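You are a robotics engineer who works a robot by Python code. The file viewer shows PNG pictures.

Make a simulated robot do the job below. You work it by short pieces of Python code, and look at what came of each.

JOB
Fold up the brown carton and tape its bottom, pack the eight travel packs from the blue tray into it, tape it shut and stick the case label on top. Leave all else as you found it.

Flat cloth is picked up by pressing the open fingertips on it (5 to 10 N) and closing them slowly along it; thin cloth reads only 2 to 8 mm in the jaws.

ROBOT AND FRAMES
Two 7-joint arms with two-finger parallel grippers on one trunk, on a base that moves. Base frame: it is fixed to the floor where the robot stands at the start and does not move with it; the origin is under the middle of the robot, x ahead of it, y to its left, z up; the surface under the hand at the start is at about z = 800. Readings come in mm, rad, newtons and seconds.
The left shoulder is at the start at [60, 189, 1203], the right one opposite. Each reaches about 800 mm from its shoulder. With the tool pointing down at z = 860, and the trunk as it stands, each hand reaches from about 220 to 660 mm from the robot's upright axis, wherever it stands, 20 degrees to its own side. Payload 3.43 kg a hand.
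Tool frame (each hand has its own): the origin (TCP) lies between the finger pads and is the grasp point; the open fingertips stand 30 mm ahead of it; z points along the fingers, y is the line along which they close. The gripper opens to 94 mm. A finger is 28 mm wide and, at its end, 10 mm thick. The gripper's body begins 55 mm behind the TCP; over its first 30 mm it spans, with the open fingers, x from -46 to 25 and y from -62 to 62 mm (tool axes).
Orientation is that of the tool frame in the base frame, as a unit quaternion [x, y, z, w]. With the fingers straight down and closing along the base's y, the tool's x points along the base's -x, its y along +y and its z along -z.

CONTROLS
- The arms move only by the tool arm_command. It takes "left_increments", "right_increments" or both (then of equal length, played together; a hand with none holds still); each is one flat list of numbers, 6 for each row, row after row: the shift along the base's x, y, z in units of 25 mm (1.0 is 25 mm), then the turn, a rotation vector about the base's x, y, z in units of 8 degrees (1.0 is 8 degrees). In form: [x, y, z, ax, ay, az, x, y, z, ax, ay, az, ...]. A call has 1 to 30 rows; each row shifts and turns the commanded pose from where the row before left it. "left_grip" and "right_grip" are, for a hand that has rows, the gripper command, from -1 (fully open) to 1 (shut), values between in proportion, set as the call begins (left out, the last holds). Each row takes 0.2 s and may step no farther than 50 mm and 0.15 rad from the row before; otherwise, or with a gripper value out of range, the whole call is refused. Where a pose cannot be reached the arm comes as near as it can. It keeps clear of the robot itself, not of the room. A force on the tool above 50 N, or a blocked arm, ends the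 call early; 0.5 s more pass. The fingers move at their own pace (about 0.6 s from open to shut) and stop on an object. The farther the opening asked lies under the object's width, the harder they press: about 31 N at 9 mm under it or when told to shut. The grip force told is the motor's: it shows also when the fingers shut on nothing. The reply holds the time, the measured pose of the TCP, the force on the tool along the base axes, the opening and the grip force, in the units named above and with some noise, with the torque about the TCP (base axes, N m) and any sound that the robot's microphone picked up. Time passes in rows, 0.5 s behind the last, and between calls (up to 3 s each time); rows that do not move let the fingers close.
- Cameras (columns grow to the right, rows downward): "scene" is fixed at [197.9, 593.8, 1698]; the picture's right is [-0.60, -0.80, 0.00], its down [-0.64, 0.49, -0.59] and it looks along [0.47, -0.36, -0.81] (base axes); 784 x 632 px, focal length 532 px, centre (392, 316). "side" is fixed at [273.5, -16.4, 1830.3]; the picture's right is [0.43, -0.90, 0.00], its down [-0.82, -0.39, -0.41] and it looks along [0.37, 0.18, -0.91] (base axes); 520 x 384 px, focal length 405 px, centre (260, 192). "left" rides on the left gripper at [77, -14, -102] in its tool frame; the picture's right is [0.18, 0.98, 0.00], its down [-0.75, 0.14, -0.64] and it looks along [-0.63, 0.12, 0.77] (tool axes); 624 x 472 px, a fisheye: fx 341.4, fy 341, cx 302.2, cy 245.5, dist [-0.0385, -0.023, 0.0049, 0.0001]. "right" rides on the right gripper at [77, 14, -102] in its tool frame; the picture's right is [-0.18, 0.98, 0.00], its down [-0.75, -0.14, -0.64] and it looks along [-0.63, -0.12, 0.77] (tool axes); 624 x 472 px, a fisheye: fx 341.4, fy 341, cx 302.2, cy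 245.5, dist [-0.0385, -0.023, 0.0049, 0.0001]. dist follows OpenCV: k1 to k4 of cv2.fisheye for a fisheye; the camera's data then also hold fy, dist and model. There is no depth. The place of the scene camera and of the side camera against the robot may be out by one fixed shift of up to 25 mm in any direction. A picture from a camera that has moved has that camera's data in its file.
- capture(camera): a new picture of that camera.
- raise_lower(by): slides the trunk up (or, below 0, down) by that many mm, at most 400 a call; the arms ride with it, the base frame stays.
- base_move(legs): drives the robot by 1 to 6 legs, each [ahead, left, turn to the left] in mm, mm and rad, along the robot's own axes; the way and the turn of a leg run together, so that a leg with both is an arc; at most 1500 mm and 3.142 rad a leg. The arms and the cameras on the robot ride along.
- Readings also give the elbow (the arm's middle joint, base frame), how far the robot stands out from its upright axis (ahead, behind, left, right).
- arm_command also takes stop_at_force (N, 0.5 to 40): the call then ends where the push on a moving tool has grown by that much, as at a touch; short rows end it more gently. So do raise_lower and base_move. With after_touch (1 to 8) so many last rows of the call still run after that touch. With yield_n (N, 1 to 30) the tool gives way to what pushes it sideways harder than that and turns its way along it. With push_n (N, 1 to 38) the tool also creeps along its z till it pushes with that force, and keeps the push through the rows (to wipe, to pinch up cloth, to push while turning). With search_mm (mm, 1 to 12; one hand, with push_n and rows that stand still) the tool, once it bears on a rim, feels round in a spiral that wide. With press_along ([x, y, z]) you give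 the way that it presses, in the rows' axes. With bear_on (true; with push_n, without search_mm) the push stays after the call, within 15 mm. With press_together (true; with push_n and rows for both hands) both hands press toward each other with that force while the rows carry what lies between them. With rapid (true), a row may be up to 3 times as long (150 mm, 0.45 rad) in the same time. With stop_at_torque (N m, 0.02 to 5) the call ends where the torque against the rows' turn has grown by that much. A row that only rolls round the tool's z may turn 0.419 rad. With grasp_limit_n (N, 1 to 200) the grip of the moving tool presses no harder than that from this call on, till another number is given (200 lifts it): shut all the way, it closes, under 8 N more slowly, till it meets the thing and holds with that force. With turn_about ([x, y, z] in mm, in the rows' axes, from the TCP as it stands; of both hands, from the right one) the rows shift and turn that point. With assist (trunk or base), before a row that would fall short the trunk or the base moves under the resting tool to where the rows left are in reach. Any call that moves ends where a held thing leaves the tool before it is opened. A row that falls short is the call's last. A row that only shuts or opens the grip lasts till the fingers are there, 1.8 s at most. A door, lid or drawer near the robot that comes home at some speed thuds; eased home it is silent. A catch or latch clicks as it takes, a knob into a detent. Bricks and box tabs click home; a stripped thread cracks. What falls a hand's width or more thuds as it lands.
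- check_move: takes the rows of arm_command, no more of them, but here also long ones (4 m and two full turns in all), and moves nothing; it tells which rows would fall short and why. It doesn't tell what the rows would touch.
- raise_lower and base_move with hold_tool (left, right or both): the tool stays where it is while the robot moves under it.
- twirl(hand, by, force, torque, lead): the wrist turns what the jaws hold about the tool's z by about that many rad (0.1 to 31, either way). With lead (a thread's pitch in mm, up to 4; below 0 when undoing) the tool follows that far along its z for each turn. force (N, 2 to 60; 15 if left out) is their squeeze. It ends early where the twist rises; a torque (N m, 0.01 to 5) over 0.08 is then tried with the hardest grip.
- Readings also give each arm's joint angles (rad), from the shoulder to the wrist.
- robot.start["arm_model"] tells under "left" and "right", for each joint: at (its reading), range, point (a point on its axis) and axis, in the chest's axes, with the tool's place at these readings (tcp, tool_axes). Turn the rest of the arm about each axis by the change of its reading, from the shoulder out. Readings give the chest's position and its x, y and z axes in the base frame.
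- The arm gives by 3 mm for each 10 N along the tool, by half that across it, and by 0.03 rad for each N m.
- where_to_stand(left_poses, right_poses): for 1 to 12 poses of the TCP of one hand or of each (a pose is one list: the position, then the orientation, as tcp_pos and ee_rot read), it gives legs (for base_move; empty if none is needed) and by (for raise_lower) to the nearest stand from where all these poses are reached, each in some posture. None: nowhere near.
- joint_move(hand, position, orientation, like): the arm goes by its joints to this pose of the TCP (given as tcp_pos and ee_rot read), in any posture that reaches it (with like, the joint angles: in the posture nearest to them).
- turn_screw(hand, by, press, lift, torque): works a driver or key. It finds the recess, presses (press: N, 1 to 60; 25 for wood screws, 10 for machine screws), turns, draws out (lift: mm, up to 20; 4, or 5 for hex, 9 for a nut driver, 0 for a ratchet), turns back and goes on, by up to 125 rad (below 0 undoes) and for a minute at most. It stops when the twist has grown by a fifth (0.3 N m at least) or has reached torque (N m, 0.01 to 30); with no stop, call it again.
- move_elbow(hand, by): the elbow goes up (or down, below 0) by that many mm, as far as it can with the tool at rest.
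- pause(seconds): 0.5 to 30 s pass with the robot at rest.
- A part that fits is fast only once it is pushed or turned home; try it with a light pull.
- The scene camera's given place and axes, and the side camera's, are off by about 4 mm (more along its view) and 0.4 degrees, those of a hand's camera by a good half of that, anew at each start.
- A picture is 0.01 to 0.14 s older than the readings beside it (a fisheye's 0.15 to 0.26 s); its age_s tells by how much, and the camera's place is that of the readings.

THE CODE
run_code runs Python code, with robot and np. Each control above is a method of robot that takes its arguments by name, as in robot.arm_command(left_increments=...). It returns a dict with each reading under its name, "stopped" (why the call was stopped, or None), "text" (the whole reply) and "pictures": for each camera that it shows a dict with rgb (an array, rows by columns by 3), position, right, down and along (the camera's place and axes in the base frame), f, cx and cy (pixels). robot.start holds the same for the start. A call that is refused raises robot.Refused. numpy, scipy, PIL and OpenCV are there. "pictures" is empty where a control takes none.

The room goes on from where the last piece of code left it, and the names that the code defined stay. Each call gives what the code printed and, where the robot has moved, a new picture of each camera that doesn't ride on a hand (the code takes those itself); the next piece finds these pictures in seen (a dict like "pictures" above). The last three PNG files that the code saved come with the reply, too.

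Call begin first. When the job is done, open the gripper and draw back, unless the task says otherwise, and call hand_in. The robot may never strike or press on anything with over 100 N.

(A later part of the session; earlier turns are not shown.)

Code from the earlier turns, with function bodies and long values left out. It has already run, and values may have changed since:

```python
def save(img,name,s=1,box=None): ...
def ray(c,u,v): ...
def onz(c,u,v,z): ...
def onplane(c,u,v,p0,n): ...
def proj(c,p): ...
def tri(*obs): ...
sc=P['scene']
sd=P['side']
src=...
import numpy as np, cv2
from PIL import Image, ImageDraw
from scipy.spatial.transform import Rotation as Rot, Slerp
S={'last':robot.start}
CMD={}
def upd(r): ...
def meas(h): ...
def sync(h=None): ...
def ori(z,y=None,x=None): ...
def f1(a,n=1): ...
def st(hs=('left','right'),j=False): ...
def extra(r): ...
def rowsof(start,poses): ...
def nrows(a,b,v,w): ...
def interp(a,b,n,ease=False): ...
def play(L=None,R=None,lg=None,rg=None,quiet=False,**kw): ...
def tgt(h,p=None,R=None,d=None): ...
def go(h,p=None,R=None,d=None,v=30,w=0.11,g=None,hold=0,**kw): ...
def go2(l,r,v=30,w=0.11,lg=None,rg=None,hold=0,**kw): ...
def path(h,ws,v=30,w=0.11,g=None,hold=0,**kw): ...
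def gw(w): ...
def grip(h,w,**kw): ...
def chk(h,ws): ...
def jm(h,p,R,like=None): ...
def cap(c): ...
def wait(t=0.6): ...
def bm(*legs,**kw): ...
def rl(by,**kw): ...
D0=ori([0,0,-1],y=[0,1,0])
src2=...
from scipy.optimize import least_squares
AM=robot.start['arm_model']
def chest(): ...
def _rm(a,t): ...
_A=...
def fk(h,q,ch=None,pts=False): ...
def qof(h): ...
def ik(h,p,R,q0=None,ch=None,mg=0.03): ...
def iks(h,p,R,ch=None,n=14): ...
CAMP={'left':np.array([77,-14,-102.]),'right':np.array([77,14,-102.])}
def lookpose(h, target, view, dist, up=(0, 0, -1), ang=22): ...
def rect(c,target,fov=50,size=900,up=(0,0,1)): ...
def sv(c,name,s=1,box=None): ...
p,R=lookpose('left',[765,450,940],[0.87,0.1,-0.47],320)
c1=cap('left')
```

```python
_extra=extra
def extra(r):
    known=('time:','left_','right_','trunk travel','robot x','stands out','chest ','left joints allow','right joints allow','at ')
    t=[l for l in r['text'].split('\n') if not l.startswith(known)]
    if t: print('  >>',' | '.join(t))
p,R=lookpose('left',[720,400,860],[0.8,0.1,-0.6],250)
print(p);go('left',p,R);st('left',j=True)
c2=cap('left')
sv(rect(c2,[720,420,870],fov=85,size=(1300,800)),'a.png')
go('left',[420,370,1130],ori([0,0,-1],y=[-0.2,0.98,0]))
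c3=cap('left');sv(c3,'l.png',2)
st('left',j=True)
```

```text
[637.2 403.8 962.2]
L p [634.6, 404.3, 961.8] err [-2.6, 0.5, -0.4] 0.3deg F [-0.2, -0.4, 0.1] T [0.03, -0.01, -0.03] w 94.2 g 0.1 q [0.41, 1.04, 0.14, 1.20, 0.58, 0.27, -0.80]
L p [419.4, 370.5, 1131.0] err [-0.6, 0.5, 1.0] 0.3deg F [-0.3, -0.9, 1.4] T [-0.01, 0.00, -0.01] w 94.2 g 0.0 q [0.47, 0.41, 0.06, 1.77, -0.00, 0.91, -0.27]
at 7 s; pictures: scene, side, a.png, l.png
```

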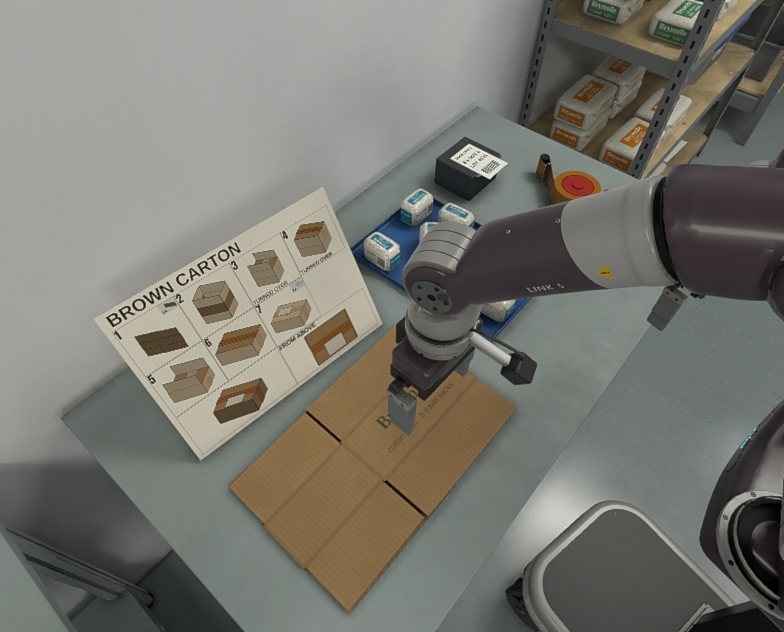

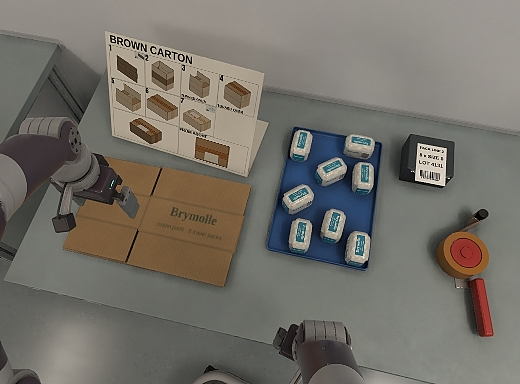

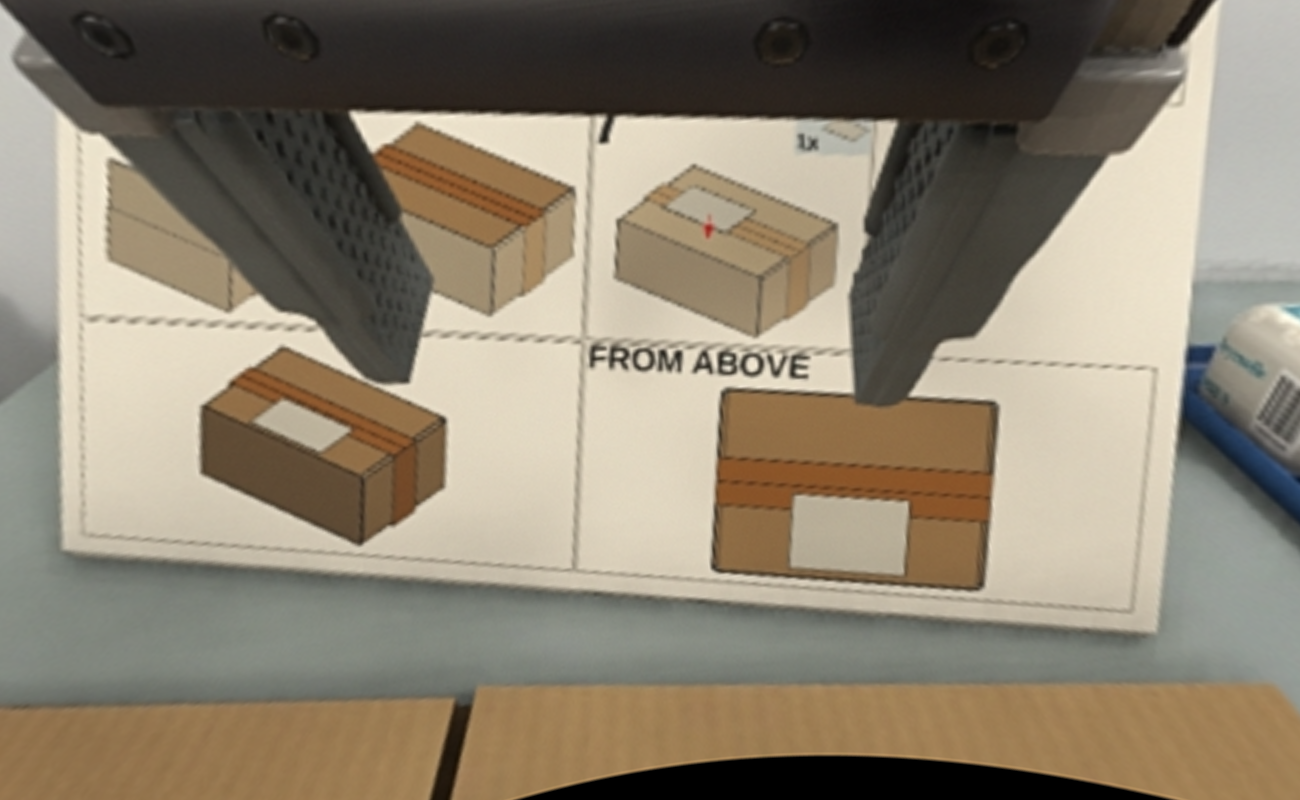

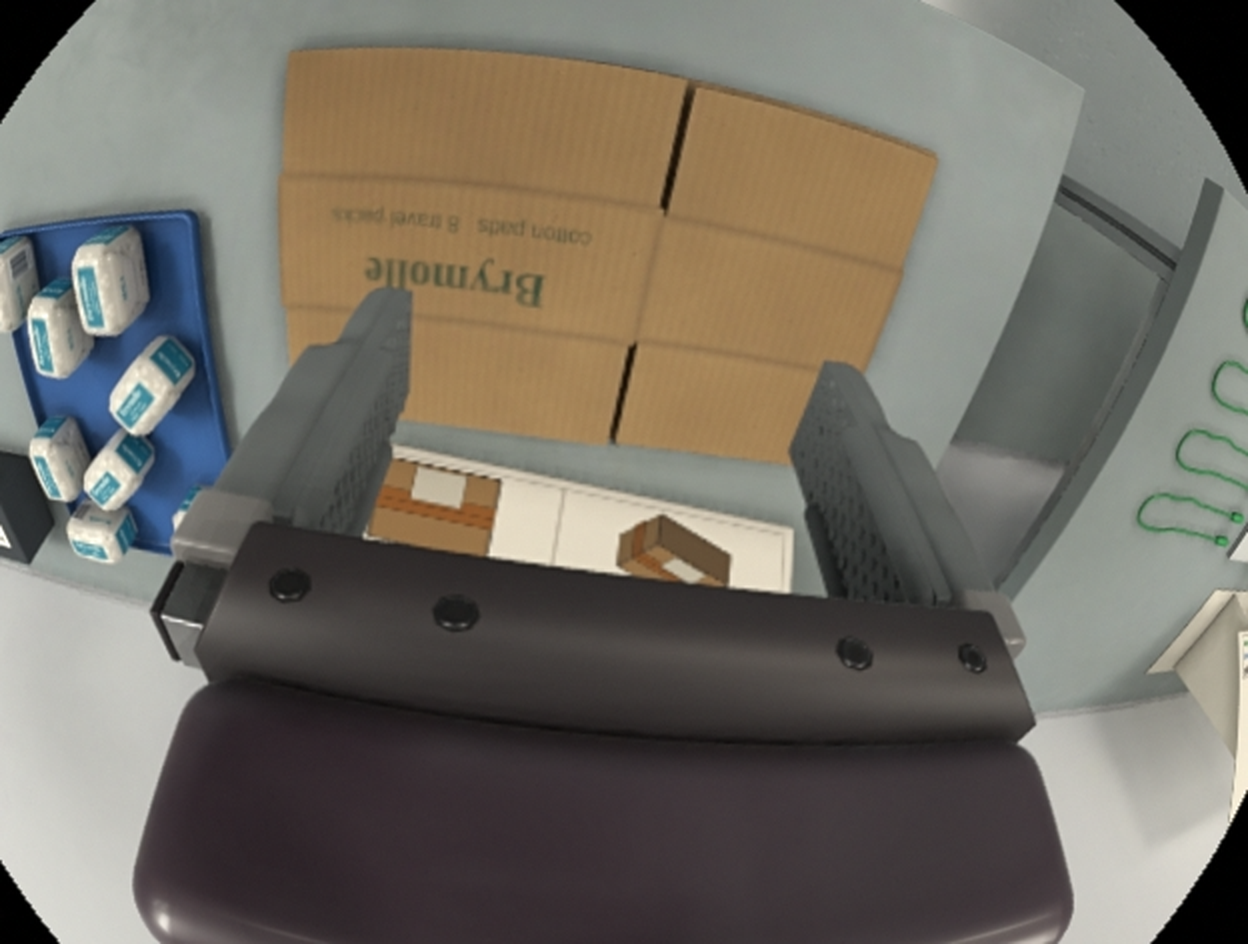

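```python
p,R=lookpose('right',[700,-390,830],[0.5,-0.1,-0.86],300,ang=15)
print(p,ik('right',p,R))
r=chk('right',[(p,R)])
if 'every row' in r['text']:
    go('right',p,R);st('right',j=True)
    g1=cap('right');sv(g1,'r.png',2)
```

```text
[ 646.9 -393.7 1010.6] (array([ 0.3,  1.2, -0. ,  0.8,  0.1,  0.9, -0.2]), np.float64(0.002419205904756905))
every row is in reach
R p [647.2, -394.7, 1011.5] err [0.3, -1.0, 0.9] 0.3deg F [0.3, 0.8, -1.1] T [0.02, -0.02, -0.03] w 93.9 g 0.0 q [0.35, 1.17, 0.02, 0.81, 0.06, 0.87, -0.19]
at 11 s; pictures: scene, side, r.png
```

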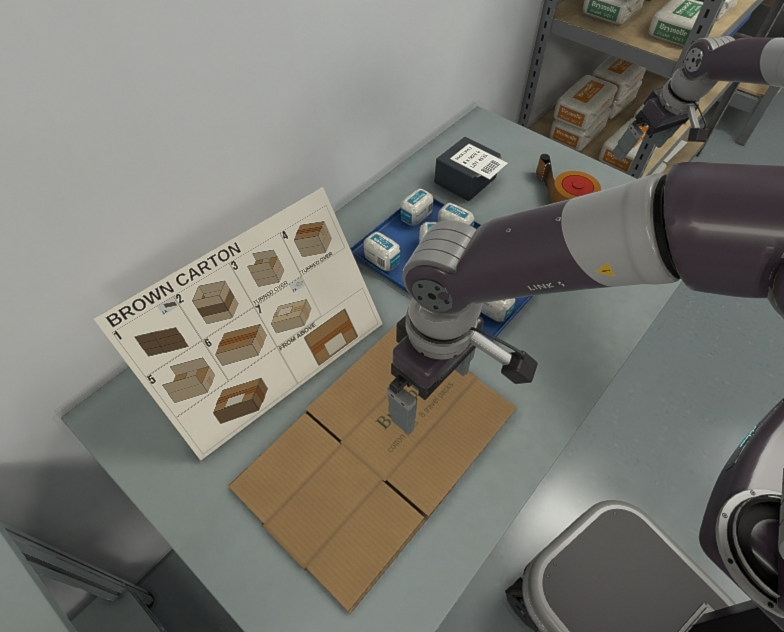

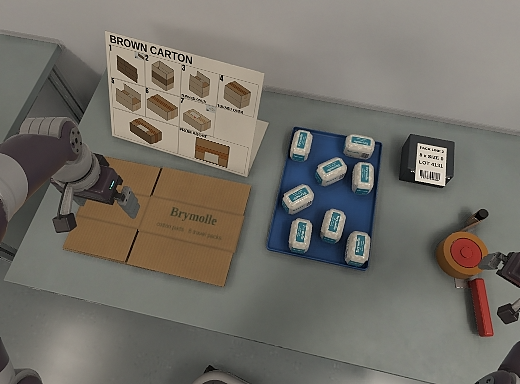

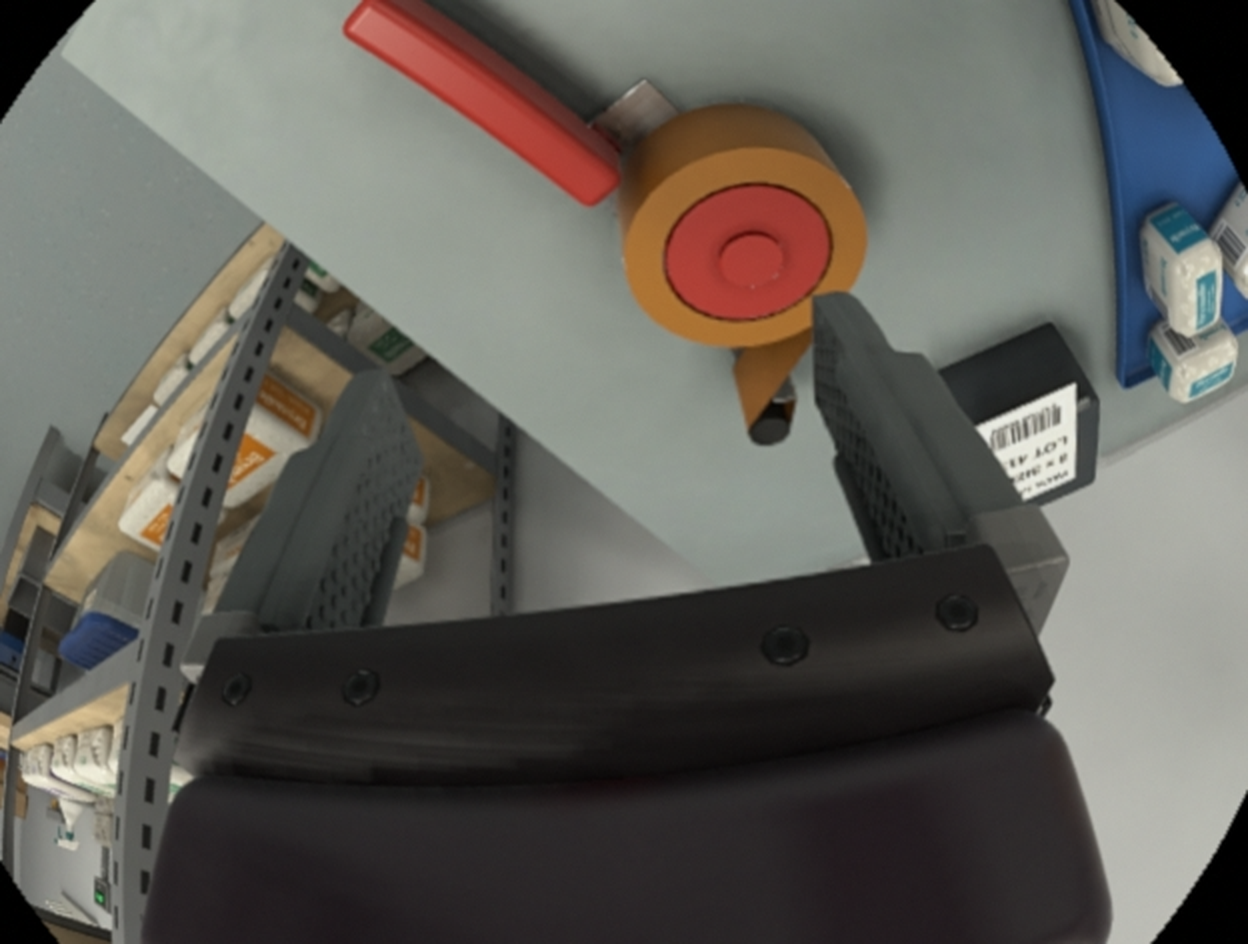

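```python
TH=np.radians(12.2)
U=np.array([np.cos(TH),np.sin(TH),0]);V=np.array([-np.sin(TH),np.cos(TH),0]);Z=np.array([0,0,1.])
TM=np.column_stack([U,V,Z])
def T(u,v=None,z=None):
    a=np.array(u,float) if v is None else np.array([u,v,z],float)
    return a@TM.T
def toT(p): return np.asarray(p,float)@TM
for uv in [(0,281),(195,326),(400,374)]: print('table',toT(onz(sd,*uv,800)))
for uv in [(62,414),(478,105),(640,345),(715,215),(445,632)]: print('table',toT(onz(sc,*uv,800)))
print(toT(onz(g1,31,26,800)),toT(onz(c3,542,45,800)))
go('right',d=[-120,0,40])
bm([0,0,TH],[90,-60,0])
st(j=True);print(S['last']['stands out'])
```

```text
table [327.1 619.4 800. ]
table [334.4 104.7 800. ]
table [ 339.9 -390.   800. ]
table [1060.4  607.9  800. ]
table [1053.9 -702.6  800. ]
table [ 321.2 -227.4  800. ]
table [ 350.  -696.9  800. ]
table [315.5 424.2 800. ]
[ 338.9 -689.2  800. ] [330.4 602.1 800. ]
base [101.4, -38.9, 0.209]
L p [430.3, 410.1, 1131.6] err [0.0, 0.0, 0.0] 0.0deg F [-0.6, 0.4, 0.2] T [0.01, -0.02, -0.01] w 94.2 g 0.0 q [0.47, 0.40, 0.06, 1.77, -0.00, 0.90, -0.27]
R p [697.1, -314.8, 1053.9] err [0.0, 0.0, 0.0] 0.0deg F [0.4, 0.0, 0.2] T [-0.03, 0.00, 0.00] w 93.9 g 0.0 q [0.44, 0.60, 0.27, 1.46, 0.13, 0.56, -0.35]
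[557.0, 255.0, 433.0, 458.0]
at 16 s; pictures: scene, side
```

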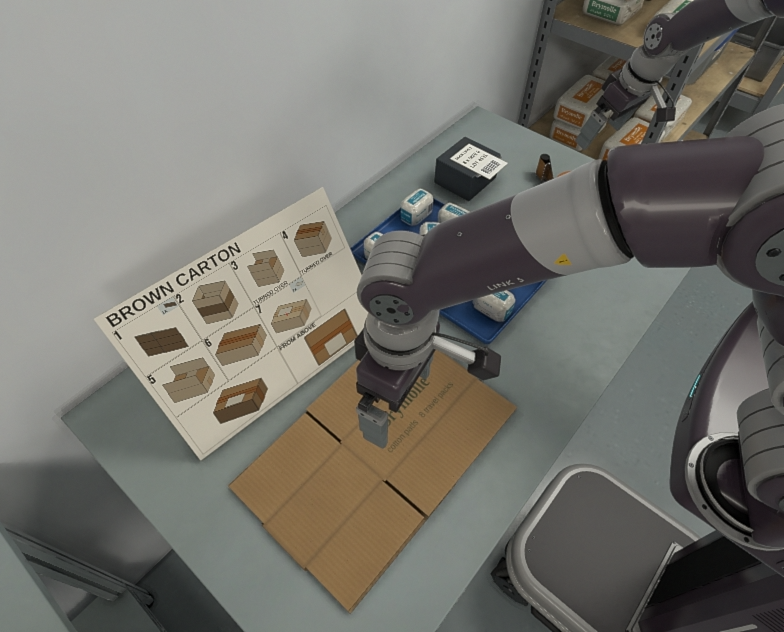

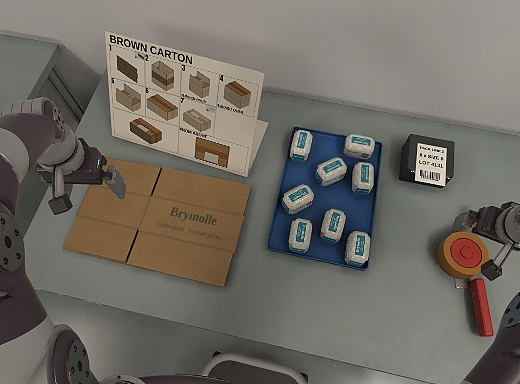

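```python
go('right',d=T(-100,100,0))
bm([70,-180,0])
rl(-60)
p,R=lookpose('right',[830,-365,850],T(0.2,0,-1),200,ang=12,up=-U)
print(toT(p),ik('right',p,R))
r=chk('right',[(p,R)])
if 'every row' in r['text']:
    go('right',p,R);st('right',j=True)
    g2=cap('right');sv(g2,'r.png',2)
```

```text
base [205.2, -199.5, 0.21]
chest [208.0, -199.1, 1143.5]
[ 770.7 -546.2  943.2] (array([ 0.2,  1.2, -0.2,  1.2, -0. ,  0.9, -0.2]), np.float64(22.094340050049926))
right hand would fall short: row 1 (row 1: joint 6 at its end (1 is at the shoulder); short by 23.0 mm and 0.035 rad; no clear posture reaches the last pose from here; it does with the base 100.0 mm ahead and 0.0 to the left; it does with the tool turned by [0.227, -0.14, 0.0] rad about the base axes; with assist the robot looks for a place from which the rows are in reach)
at 20 s; pictures: scene, side
```

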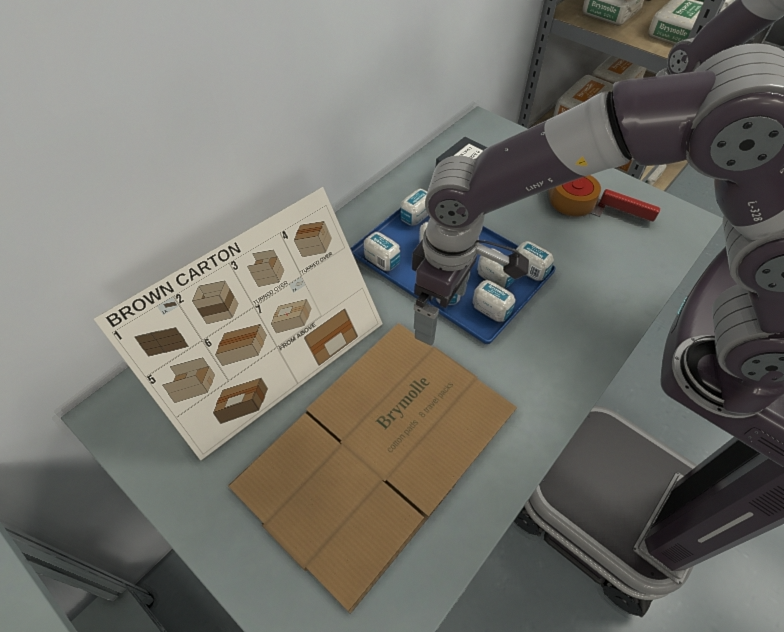

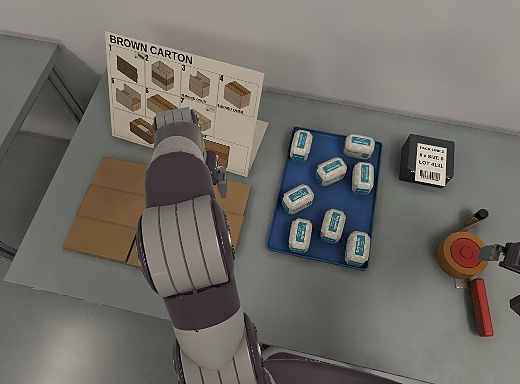

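```python
print(toT(CMD['right'][0]))
p,R=lookpose('right',[840,-365,850],T(0.0,-0.05,-1),200,ang=14,up=T(0.8,0.6,0))
print(toT(p),ik('right',p,R))
r=chk('right',[(p+[0,0,40],R),(p,R)])
if 'every row' in r['text']:
    go('right',p+[0,0,40],R);go('right',p,R);st('right',j=True)
    g2=cap('right');sv(g2,'r.png',2)
```

```text
[ 584.9 -532.7  991.9]
[ 695.5 -548.9  933.2] (array([0.3, 0.8, 0.2, 1.5, 0.3, 0.5, 1.9]), np.float64(0.001829923718530285))
every row is in reach
R p [796.2, -391.7, 932.2] err [0.4, -2.1, -1.0] 0.4deg F [-0.5, -1.2, -0.9] T [-0.02, -0.02, 0.03] w 93.9 g 0.1 q [0.31, 0.72, 0.27, 1.46, 0.28, 0.55, 1.95]
at 26 s; pictures: scene, side, r.png
```

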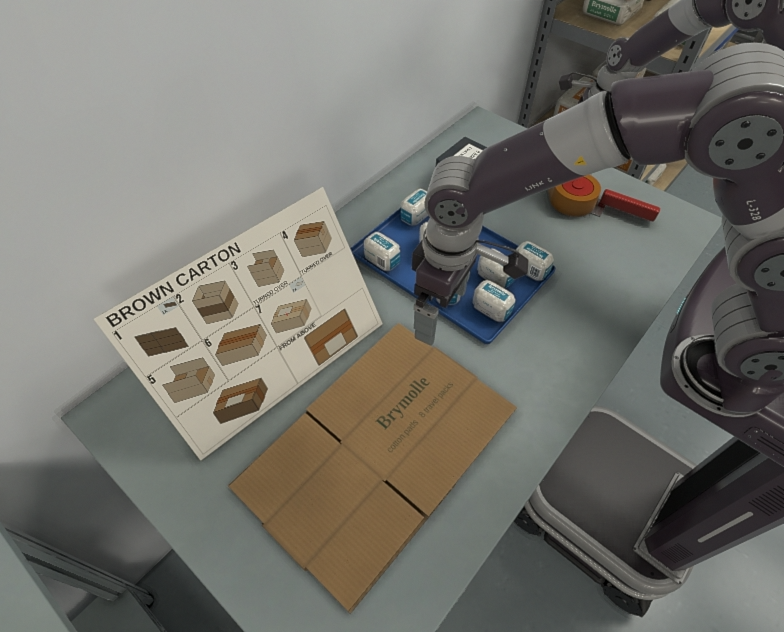

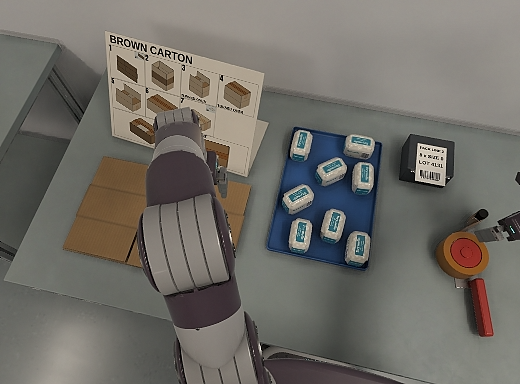

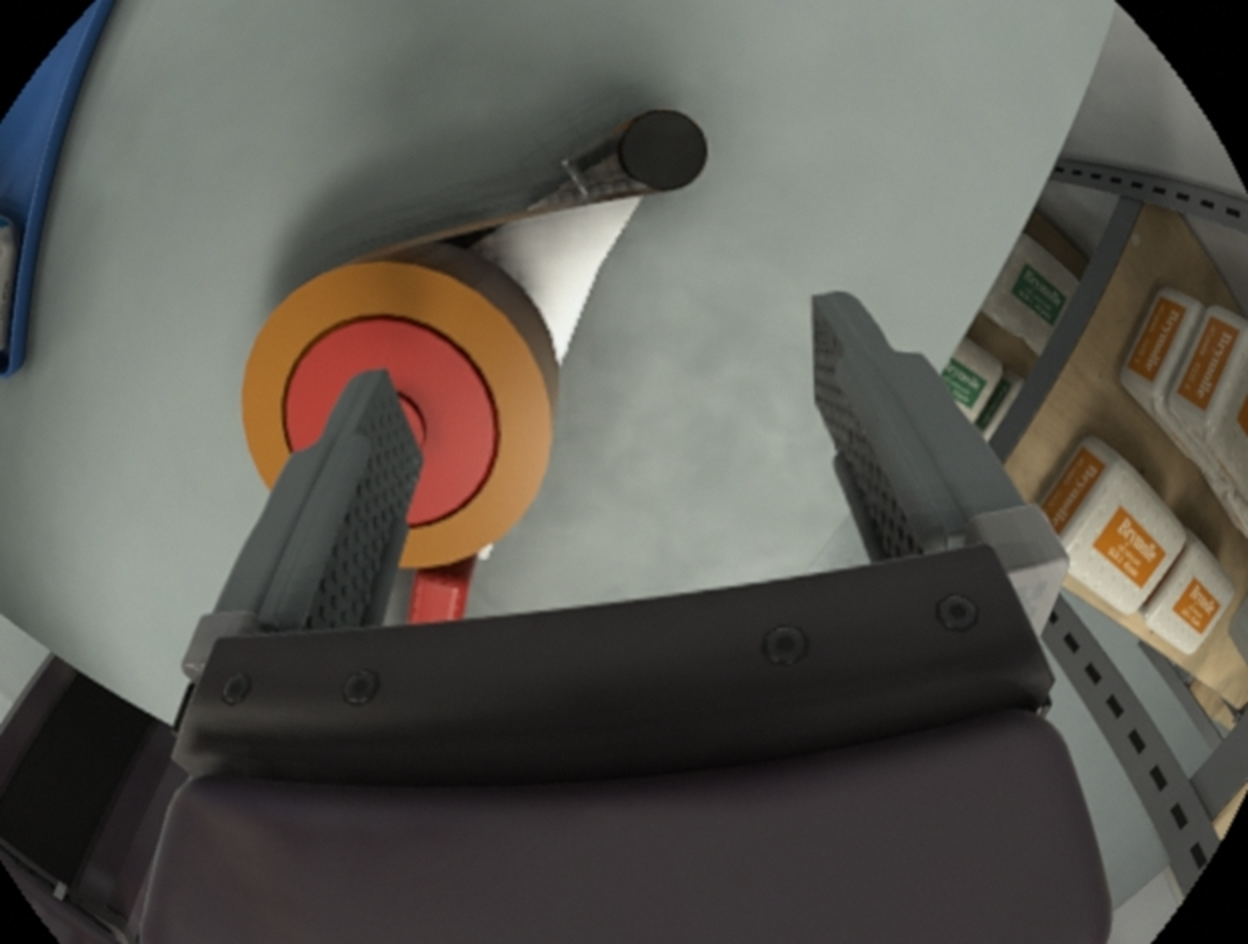

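```python
def ortho(c,z,u0,u1,v0,v1,s=2,grid=50):
    # top view: up = +u, left = +v
    uu=u1-np.arange(int((u1-u0)*s))/s; vv=v1-np.arange(int((v1-v0)*s))/s
    A,B=np.meshgrid(uu,vv,indexing='ij')
    pts=A[...,None]*U+B[...,None]*V+z*Z
    m=proj(c,pts).astype(np.float32)
    im=Image.fromarray(cv2.remap(c['rgb'],m[...,0],m[...,1],cv2.INTER_CUBIC));d=ImageDraw.Draw(im,'RGBA')
    if grid:
        for u in np.arange(np.ceil(u0/grid)*grid,u1,grid):
            d.line([(0,(u1-u)*s),(im.width,(u1-u)*s)],fill=(255,255,0,70));d.text((2,(u1-u)*s),'%d'%u,fill=(255,255,0,255))
        for v in np.arange(np.ceil(v0/grid)*grid,v1,grid):
            d.line([((v1-v)*s,0),((v1-v)*s,im.height)],fill=(255,255,0,70));d.text(((v1-v)*s+2,2),'%d'%v,fill=(255,255,0,255))
    return np.array(im)
print('roller top',[toT(x) if i==0 else x for i,x in enumerate(tri((g2,663/2,150/2),(g1,769/2,428/2)))])
print('roll ctr',[toT(x) if i==0 else x for i,x in enumerate(tri((g2,392/2,418/2),(g1,750/2,252/2)))])
p,R=lookpose('right',[840,-365,835],T(-0.1,-0.7,-0.7),190,ang=10,up=T(0,0,1))
print(toT(p),ik('right',p,R))
r=chk('right',[(CMD['right'][0]+[0,0,30],CMD['right'][1]),(p,R)])
save(ortho(g2,856,600,800,-620,-430,5,20),'a.png')
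```

```text
roller top [array([ 756.5, -539.5,  851.7]), array([1.2, 1.2])]
roll ctr [array([ 644.4, -499.4,  847. ]), array([0.7, 0.7])]
[ 771.2 -442.2  847.3] (array([-0.3,  1.9, -0.2,  0.3,  2.3, -1.6,  2.1]), np.float64(22.592695623659925))
right hand would fall short: row 2 (row 2: joint 7 at its end (1 is at the shoulder); short by 137.0 mm and 1.885 rad; the last pose is in reach with the trunk moved by -150.0 mm; with assist the robot looks for a place from which the rows are in reach)
at 26 s; pictures: scene, side, a.png
```

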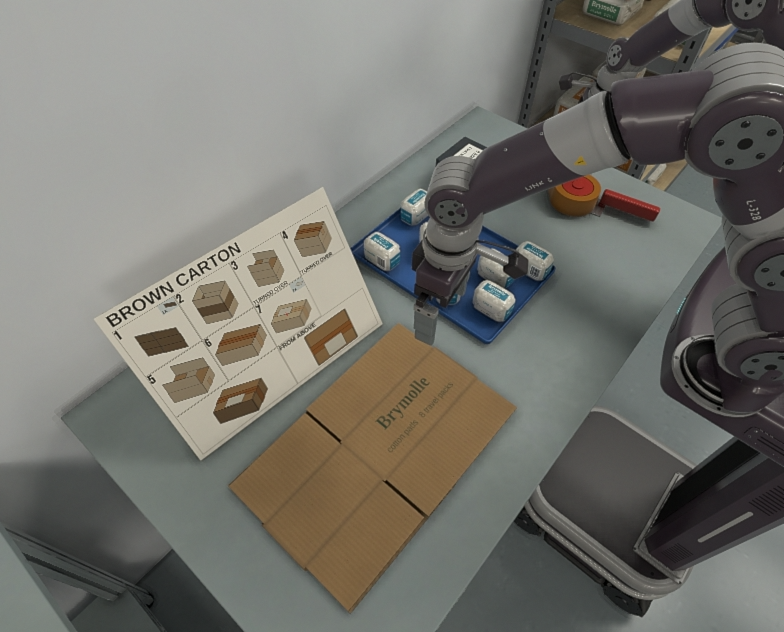

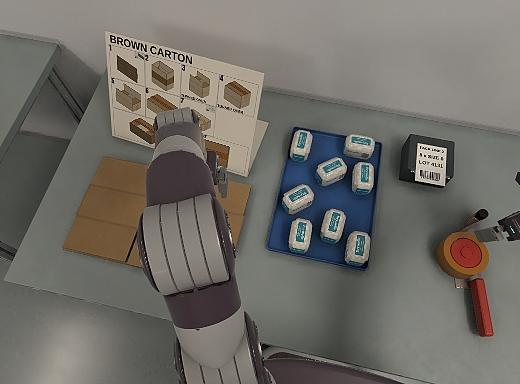

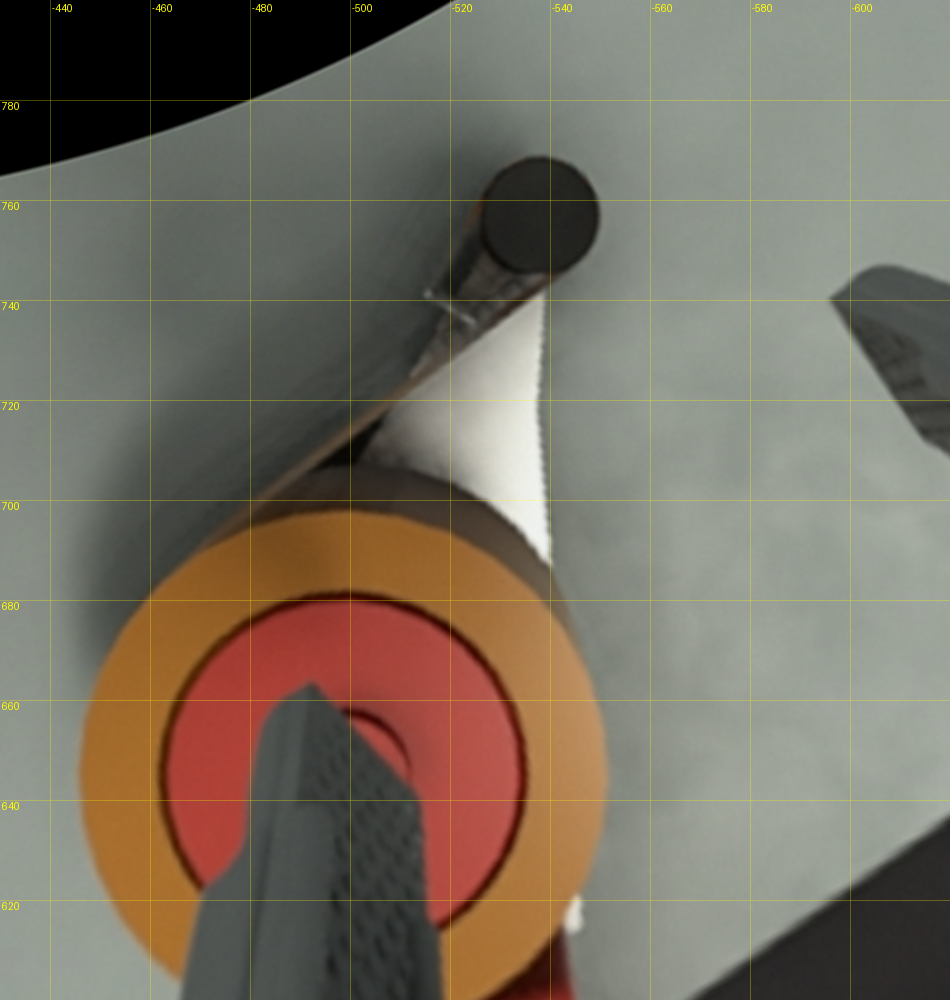

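```python
Rr=ori(T(0.25,-0.15,-1),x=T(0.2,1,0))
p=T(745,-500,893)
print(ik('right',p,Rr))
r=chk('right',[(p+[0,0,40],Rr),(p,Rr)])
if 'every row' in r['text']:
    go('right',p+[0,0,40],Rr);go('right',p,Rr,v=15);st('right',j=True)
    g3=cap('right');sv(rect(g3,T(740,-525,830),fov=45,size=900),'a.png')
    go('right',d=[0,0,70])
    go('right',T(570,-500,990),ori(T(0.0,0.0,-1),x=T(0,1,0)))
    g4=cap('right');save(ortho(g4,843,430,800,-640,-420,3,20),'b.png')
    sv(g4,'r.png',1.5)
```

```text
(array([ 0.1,  0.9,  0.3,  1.3, -0.3,  0.4,  1.9]), np.float64(0.0004988971812943676))
every row is in reach
R p [834.3, -332.0, 894.0] err [0.5, -0.7, 1.0] 0.2deg F [-0.5, -0.1, 3.9] T [-0.05, 0.20, 0.00] w 93.8 g 0.0 q [0.09, 0.86, 0.28, 1.32, -0.30, 0.44, 1.95]
at 33 s; pictures: scene, side, a.png, b.png, r.png
```

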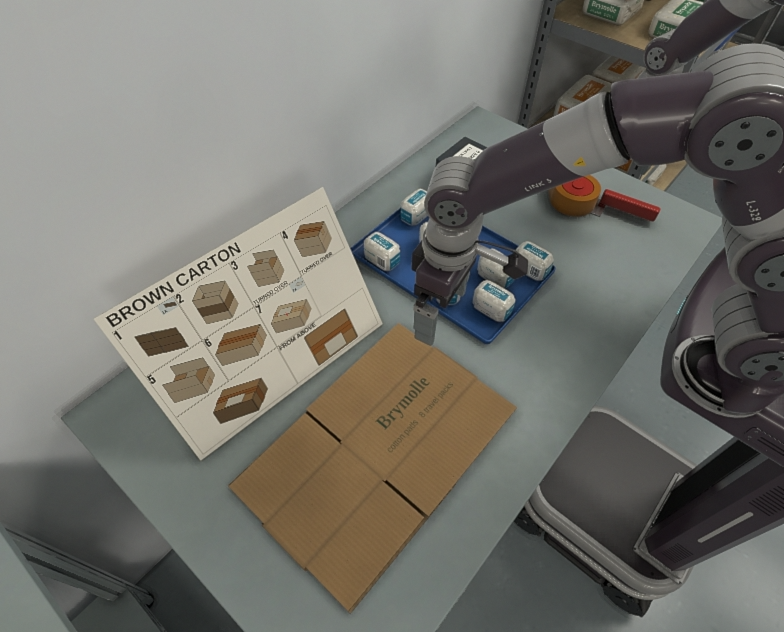

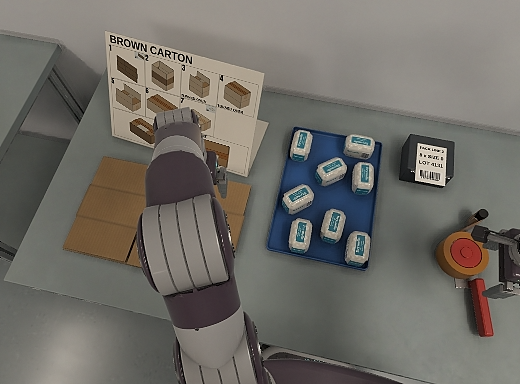

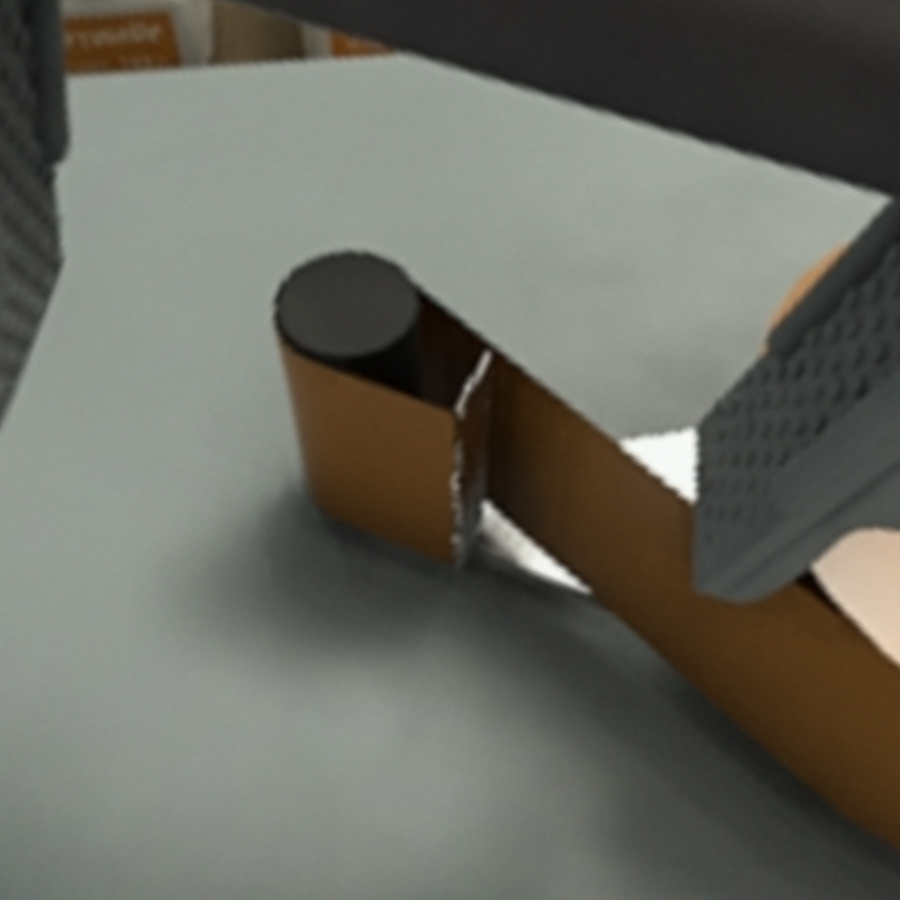

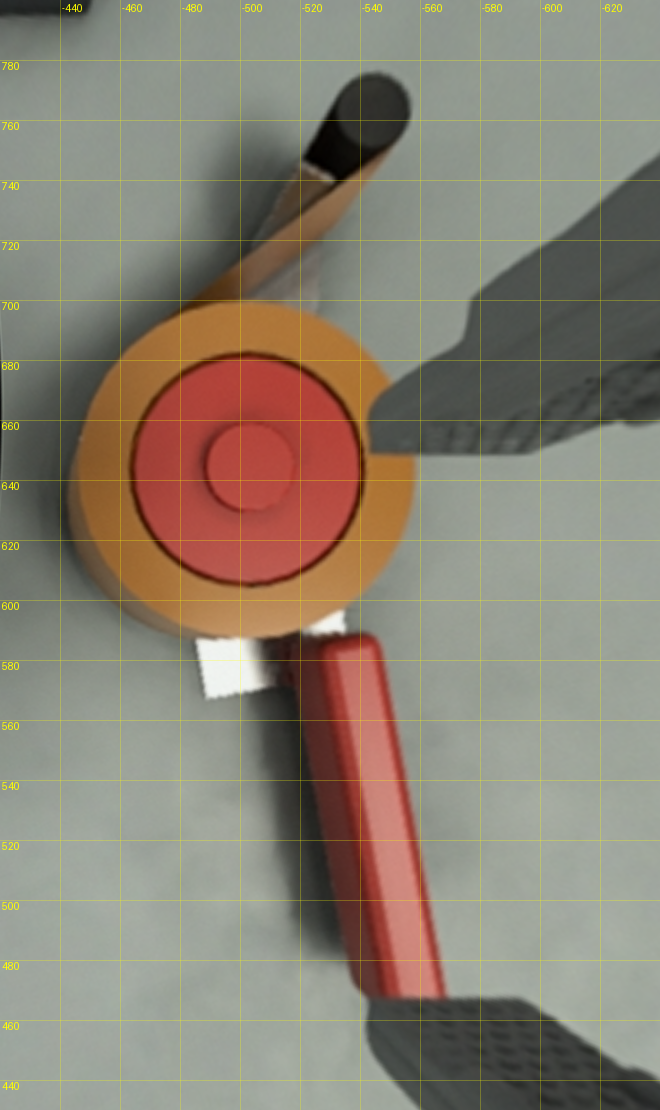

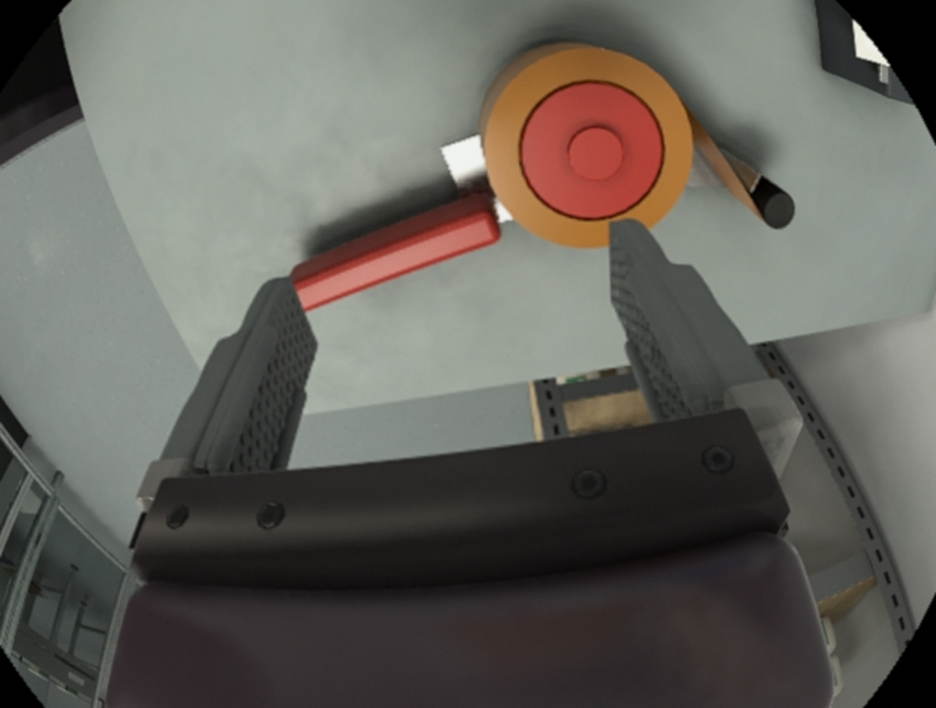

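```python
go('right',d=[0,0,20])
Rr=ori(T(0.6,0,-0.8),x=T(-1,0,0))
p=T(740,-350,950)
r=chk('right',[(p+[0,0,40],Rr),(p,Rr)])
if 'every row' in r['text']:
    go('right',p+[0,0,40],Rr);go('right',p,Rr,v=15);st('right',j=True)
    g5=cap('right');sv(rect(g5,T(860,-380,860),fov=60,size=900),'a.png')
    go('right',T(620,-200,1040),ori(T(0.15,0,-1),x=T(-1,0,0)))
    g6=cap('right');sv(g6,'r.png',2)
```

```text
every row is in reach
R p [797.2, -186.7, 949.2] err [-0.1, -1.0, -0.8] 0.3deg F [0.0, 0.4, -0.3] T [0.01, -0.02, 0.01] w 93.9 g 0.0 q [-0.19, 0.28, 1.03, 1.16, -1.27, 0.12, 1.42]
at 40 s; pictures: scene, side, a.png, r.png
```

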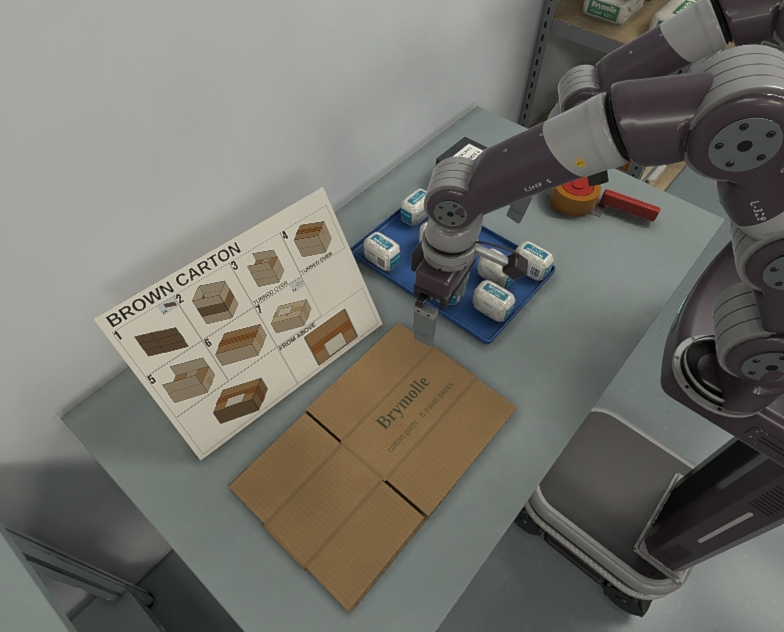

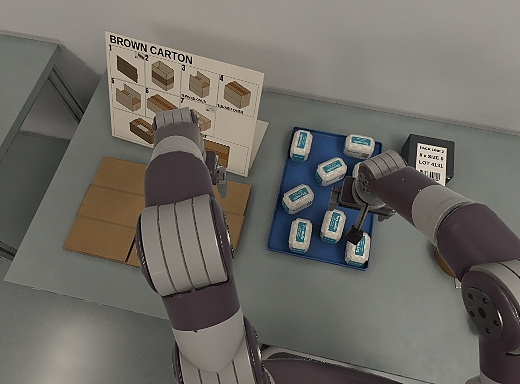

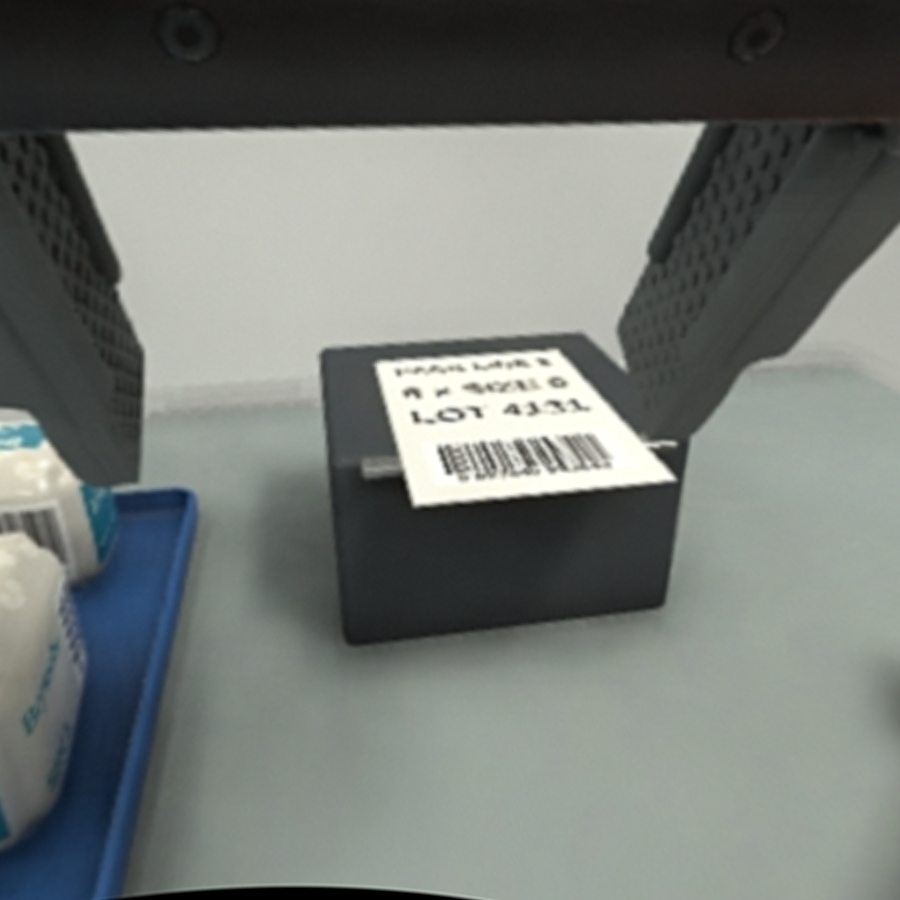

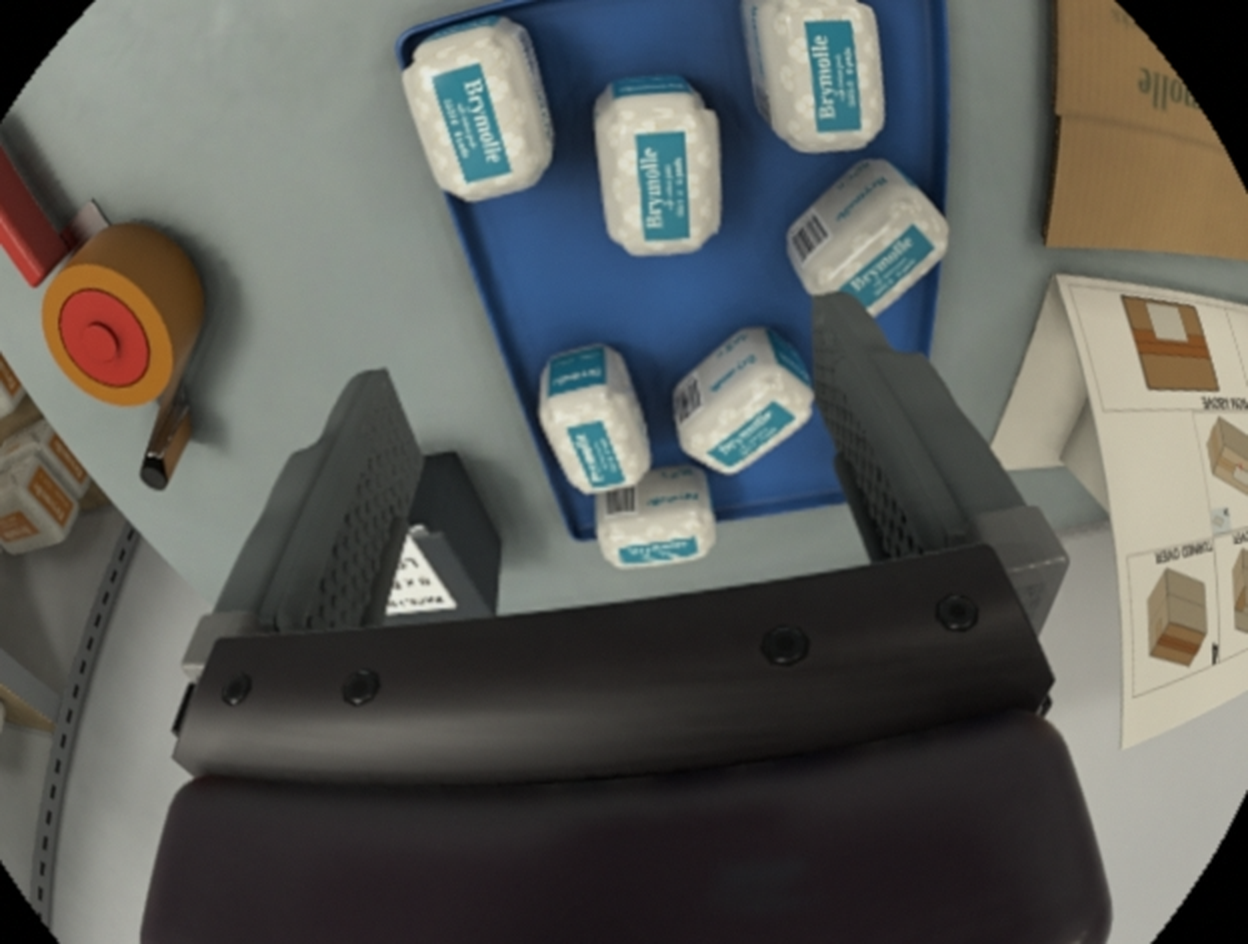

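```python
def baseT():
    b=S['last']['robot x, y, heading'];t=toT([b[0],b[1],0]);return np.array([t[0],t[1],b[2]-TH])
def drive(u,v,h=0.,**kw):
    b=baseT();d=np.array([u-b[0],v-b[1]]);c,s=np.cos(b[2]),np.sin(b[2])
    r=bm([c*d[0]+s*d[1],-s*d[0]+c*d[1],h-b[2]],**kw);print('baseT',f1(baseT(),3));return r
DN=ori(-Z,x=-U)
def sT(hs=('left','right'),j=True):
    r=S['last']
    if isinstance(hs,str): hs=[hs]
    for h in hs:
        p,R=meas(h); cp,cR=CMD[h]
        print(h[0].upper(),'uvz',f1(toT(p)),'err',f1(toT(p-cp)),'%.1fdeg'%np.degrees((R*cR.inv()).magnitude()),'F',f1(toT(r[h+'_contact_force'])),'T',f1(toT(r[h+'_torque']),2),'w',r[h+'_width'],'g',r[h+'_grasp_force'], ('q '+f1(r[h+'_joint angles'],2)) if j else '')
b=baseT();print(b)
go2((T(b[0]+330,b[1]+260,1050),DN),(T(b[0]+330,b[1]-260,1050),DN))
drive(60,270)
sT()
cl=cap('left');cr=cap('right');sv(cl,'l.png',1.5);sv(cr,'r.png',1.5)
```

```text
[ 158.3 -238.2   -0. ]
base [-1.1, 275.7, 0.22]
baseT [57.187, 269.706, 0.007]
L uvz [386.0, 529.9, 1048.8] err [0.0, 0.0, 0.0] 0.0deg F [-0.9, -0.0, -0.6] T [0.01, -0.01, -0.02] w 94.2 g 0.1 q [0.26, 0.02, 0.27, 2.18, -0.00, 0.67, -0.26]
R uvz [386.9, 9.7, 1047.7] err [0.0, 0.0, 0.0] 0.0deg F [0.1, -0.1, -0.1] T [0.01, 0.02, -0.03] w 93.9 g 0.1 q [0.26, 0.12, 0.10, 2.28, 0.01, 0.65, -0.27]
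at 47 s; pictures: scene, side, l.png, r.png
```

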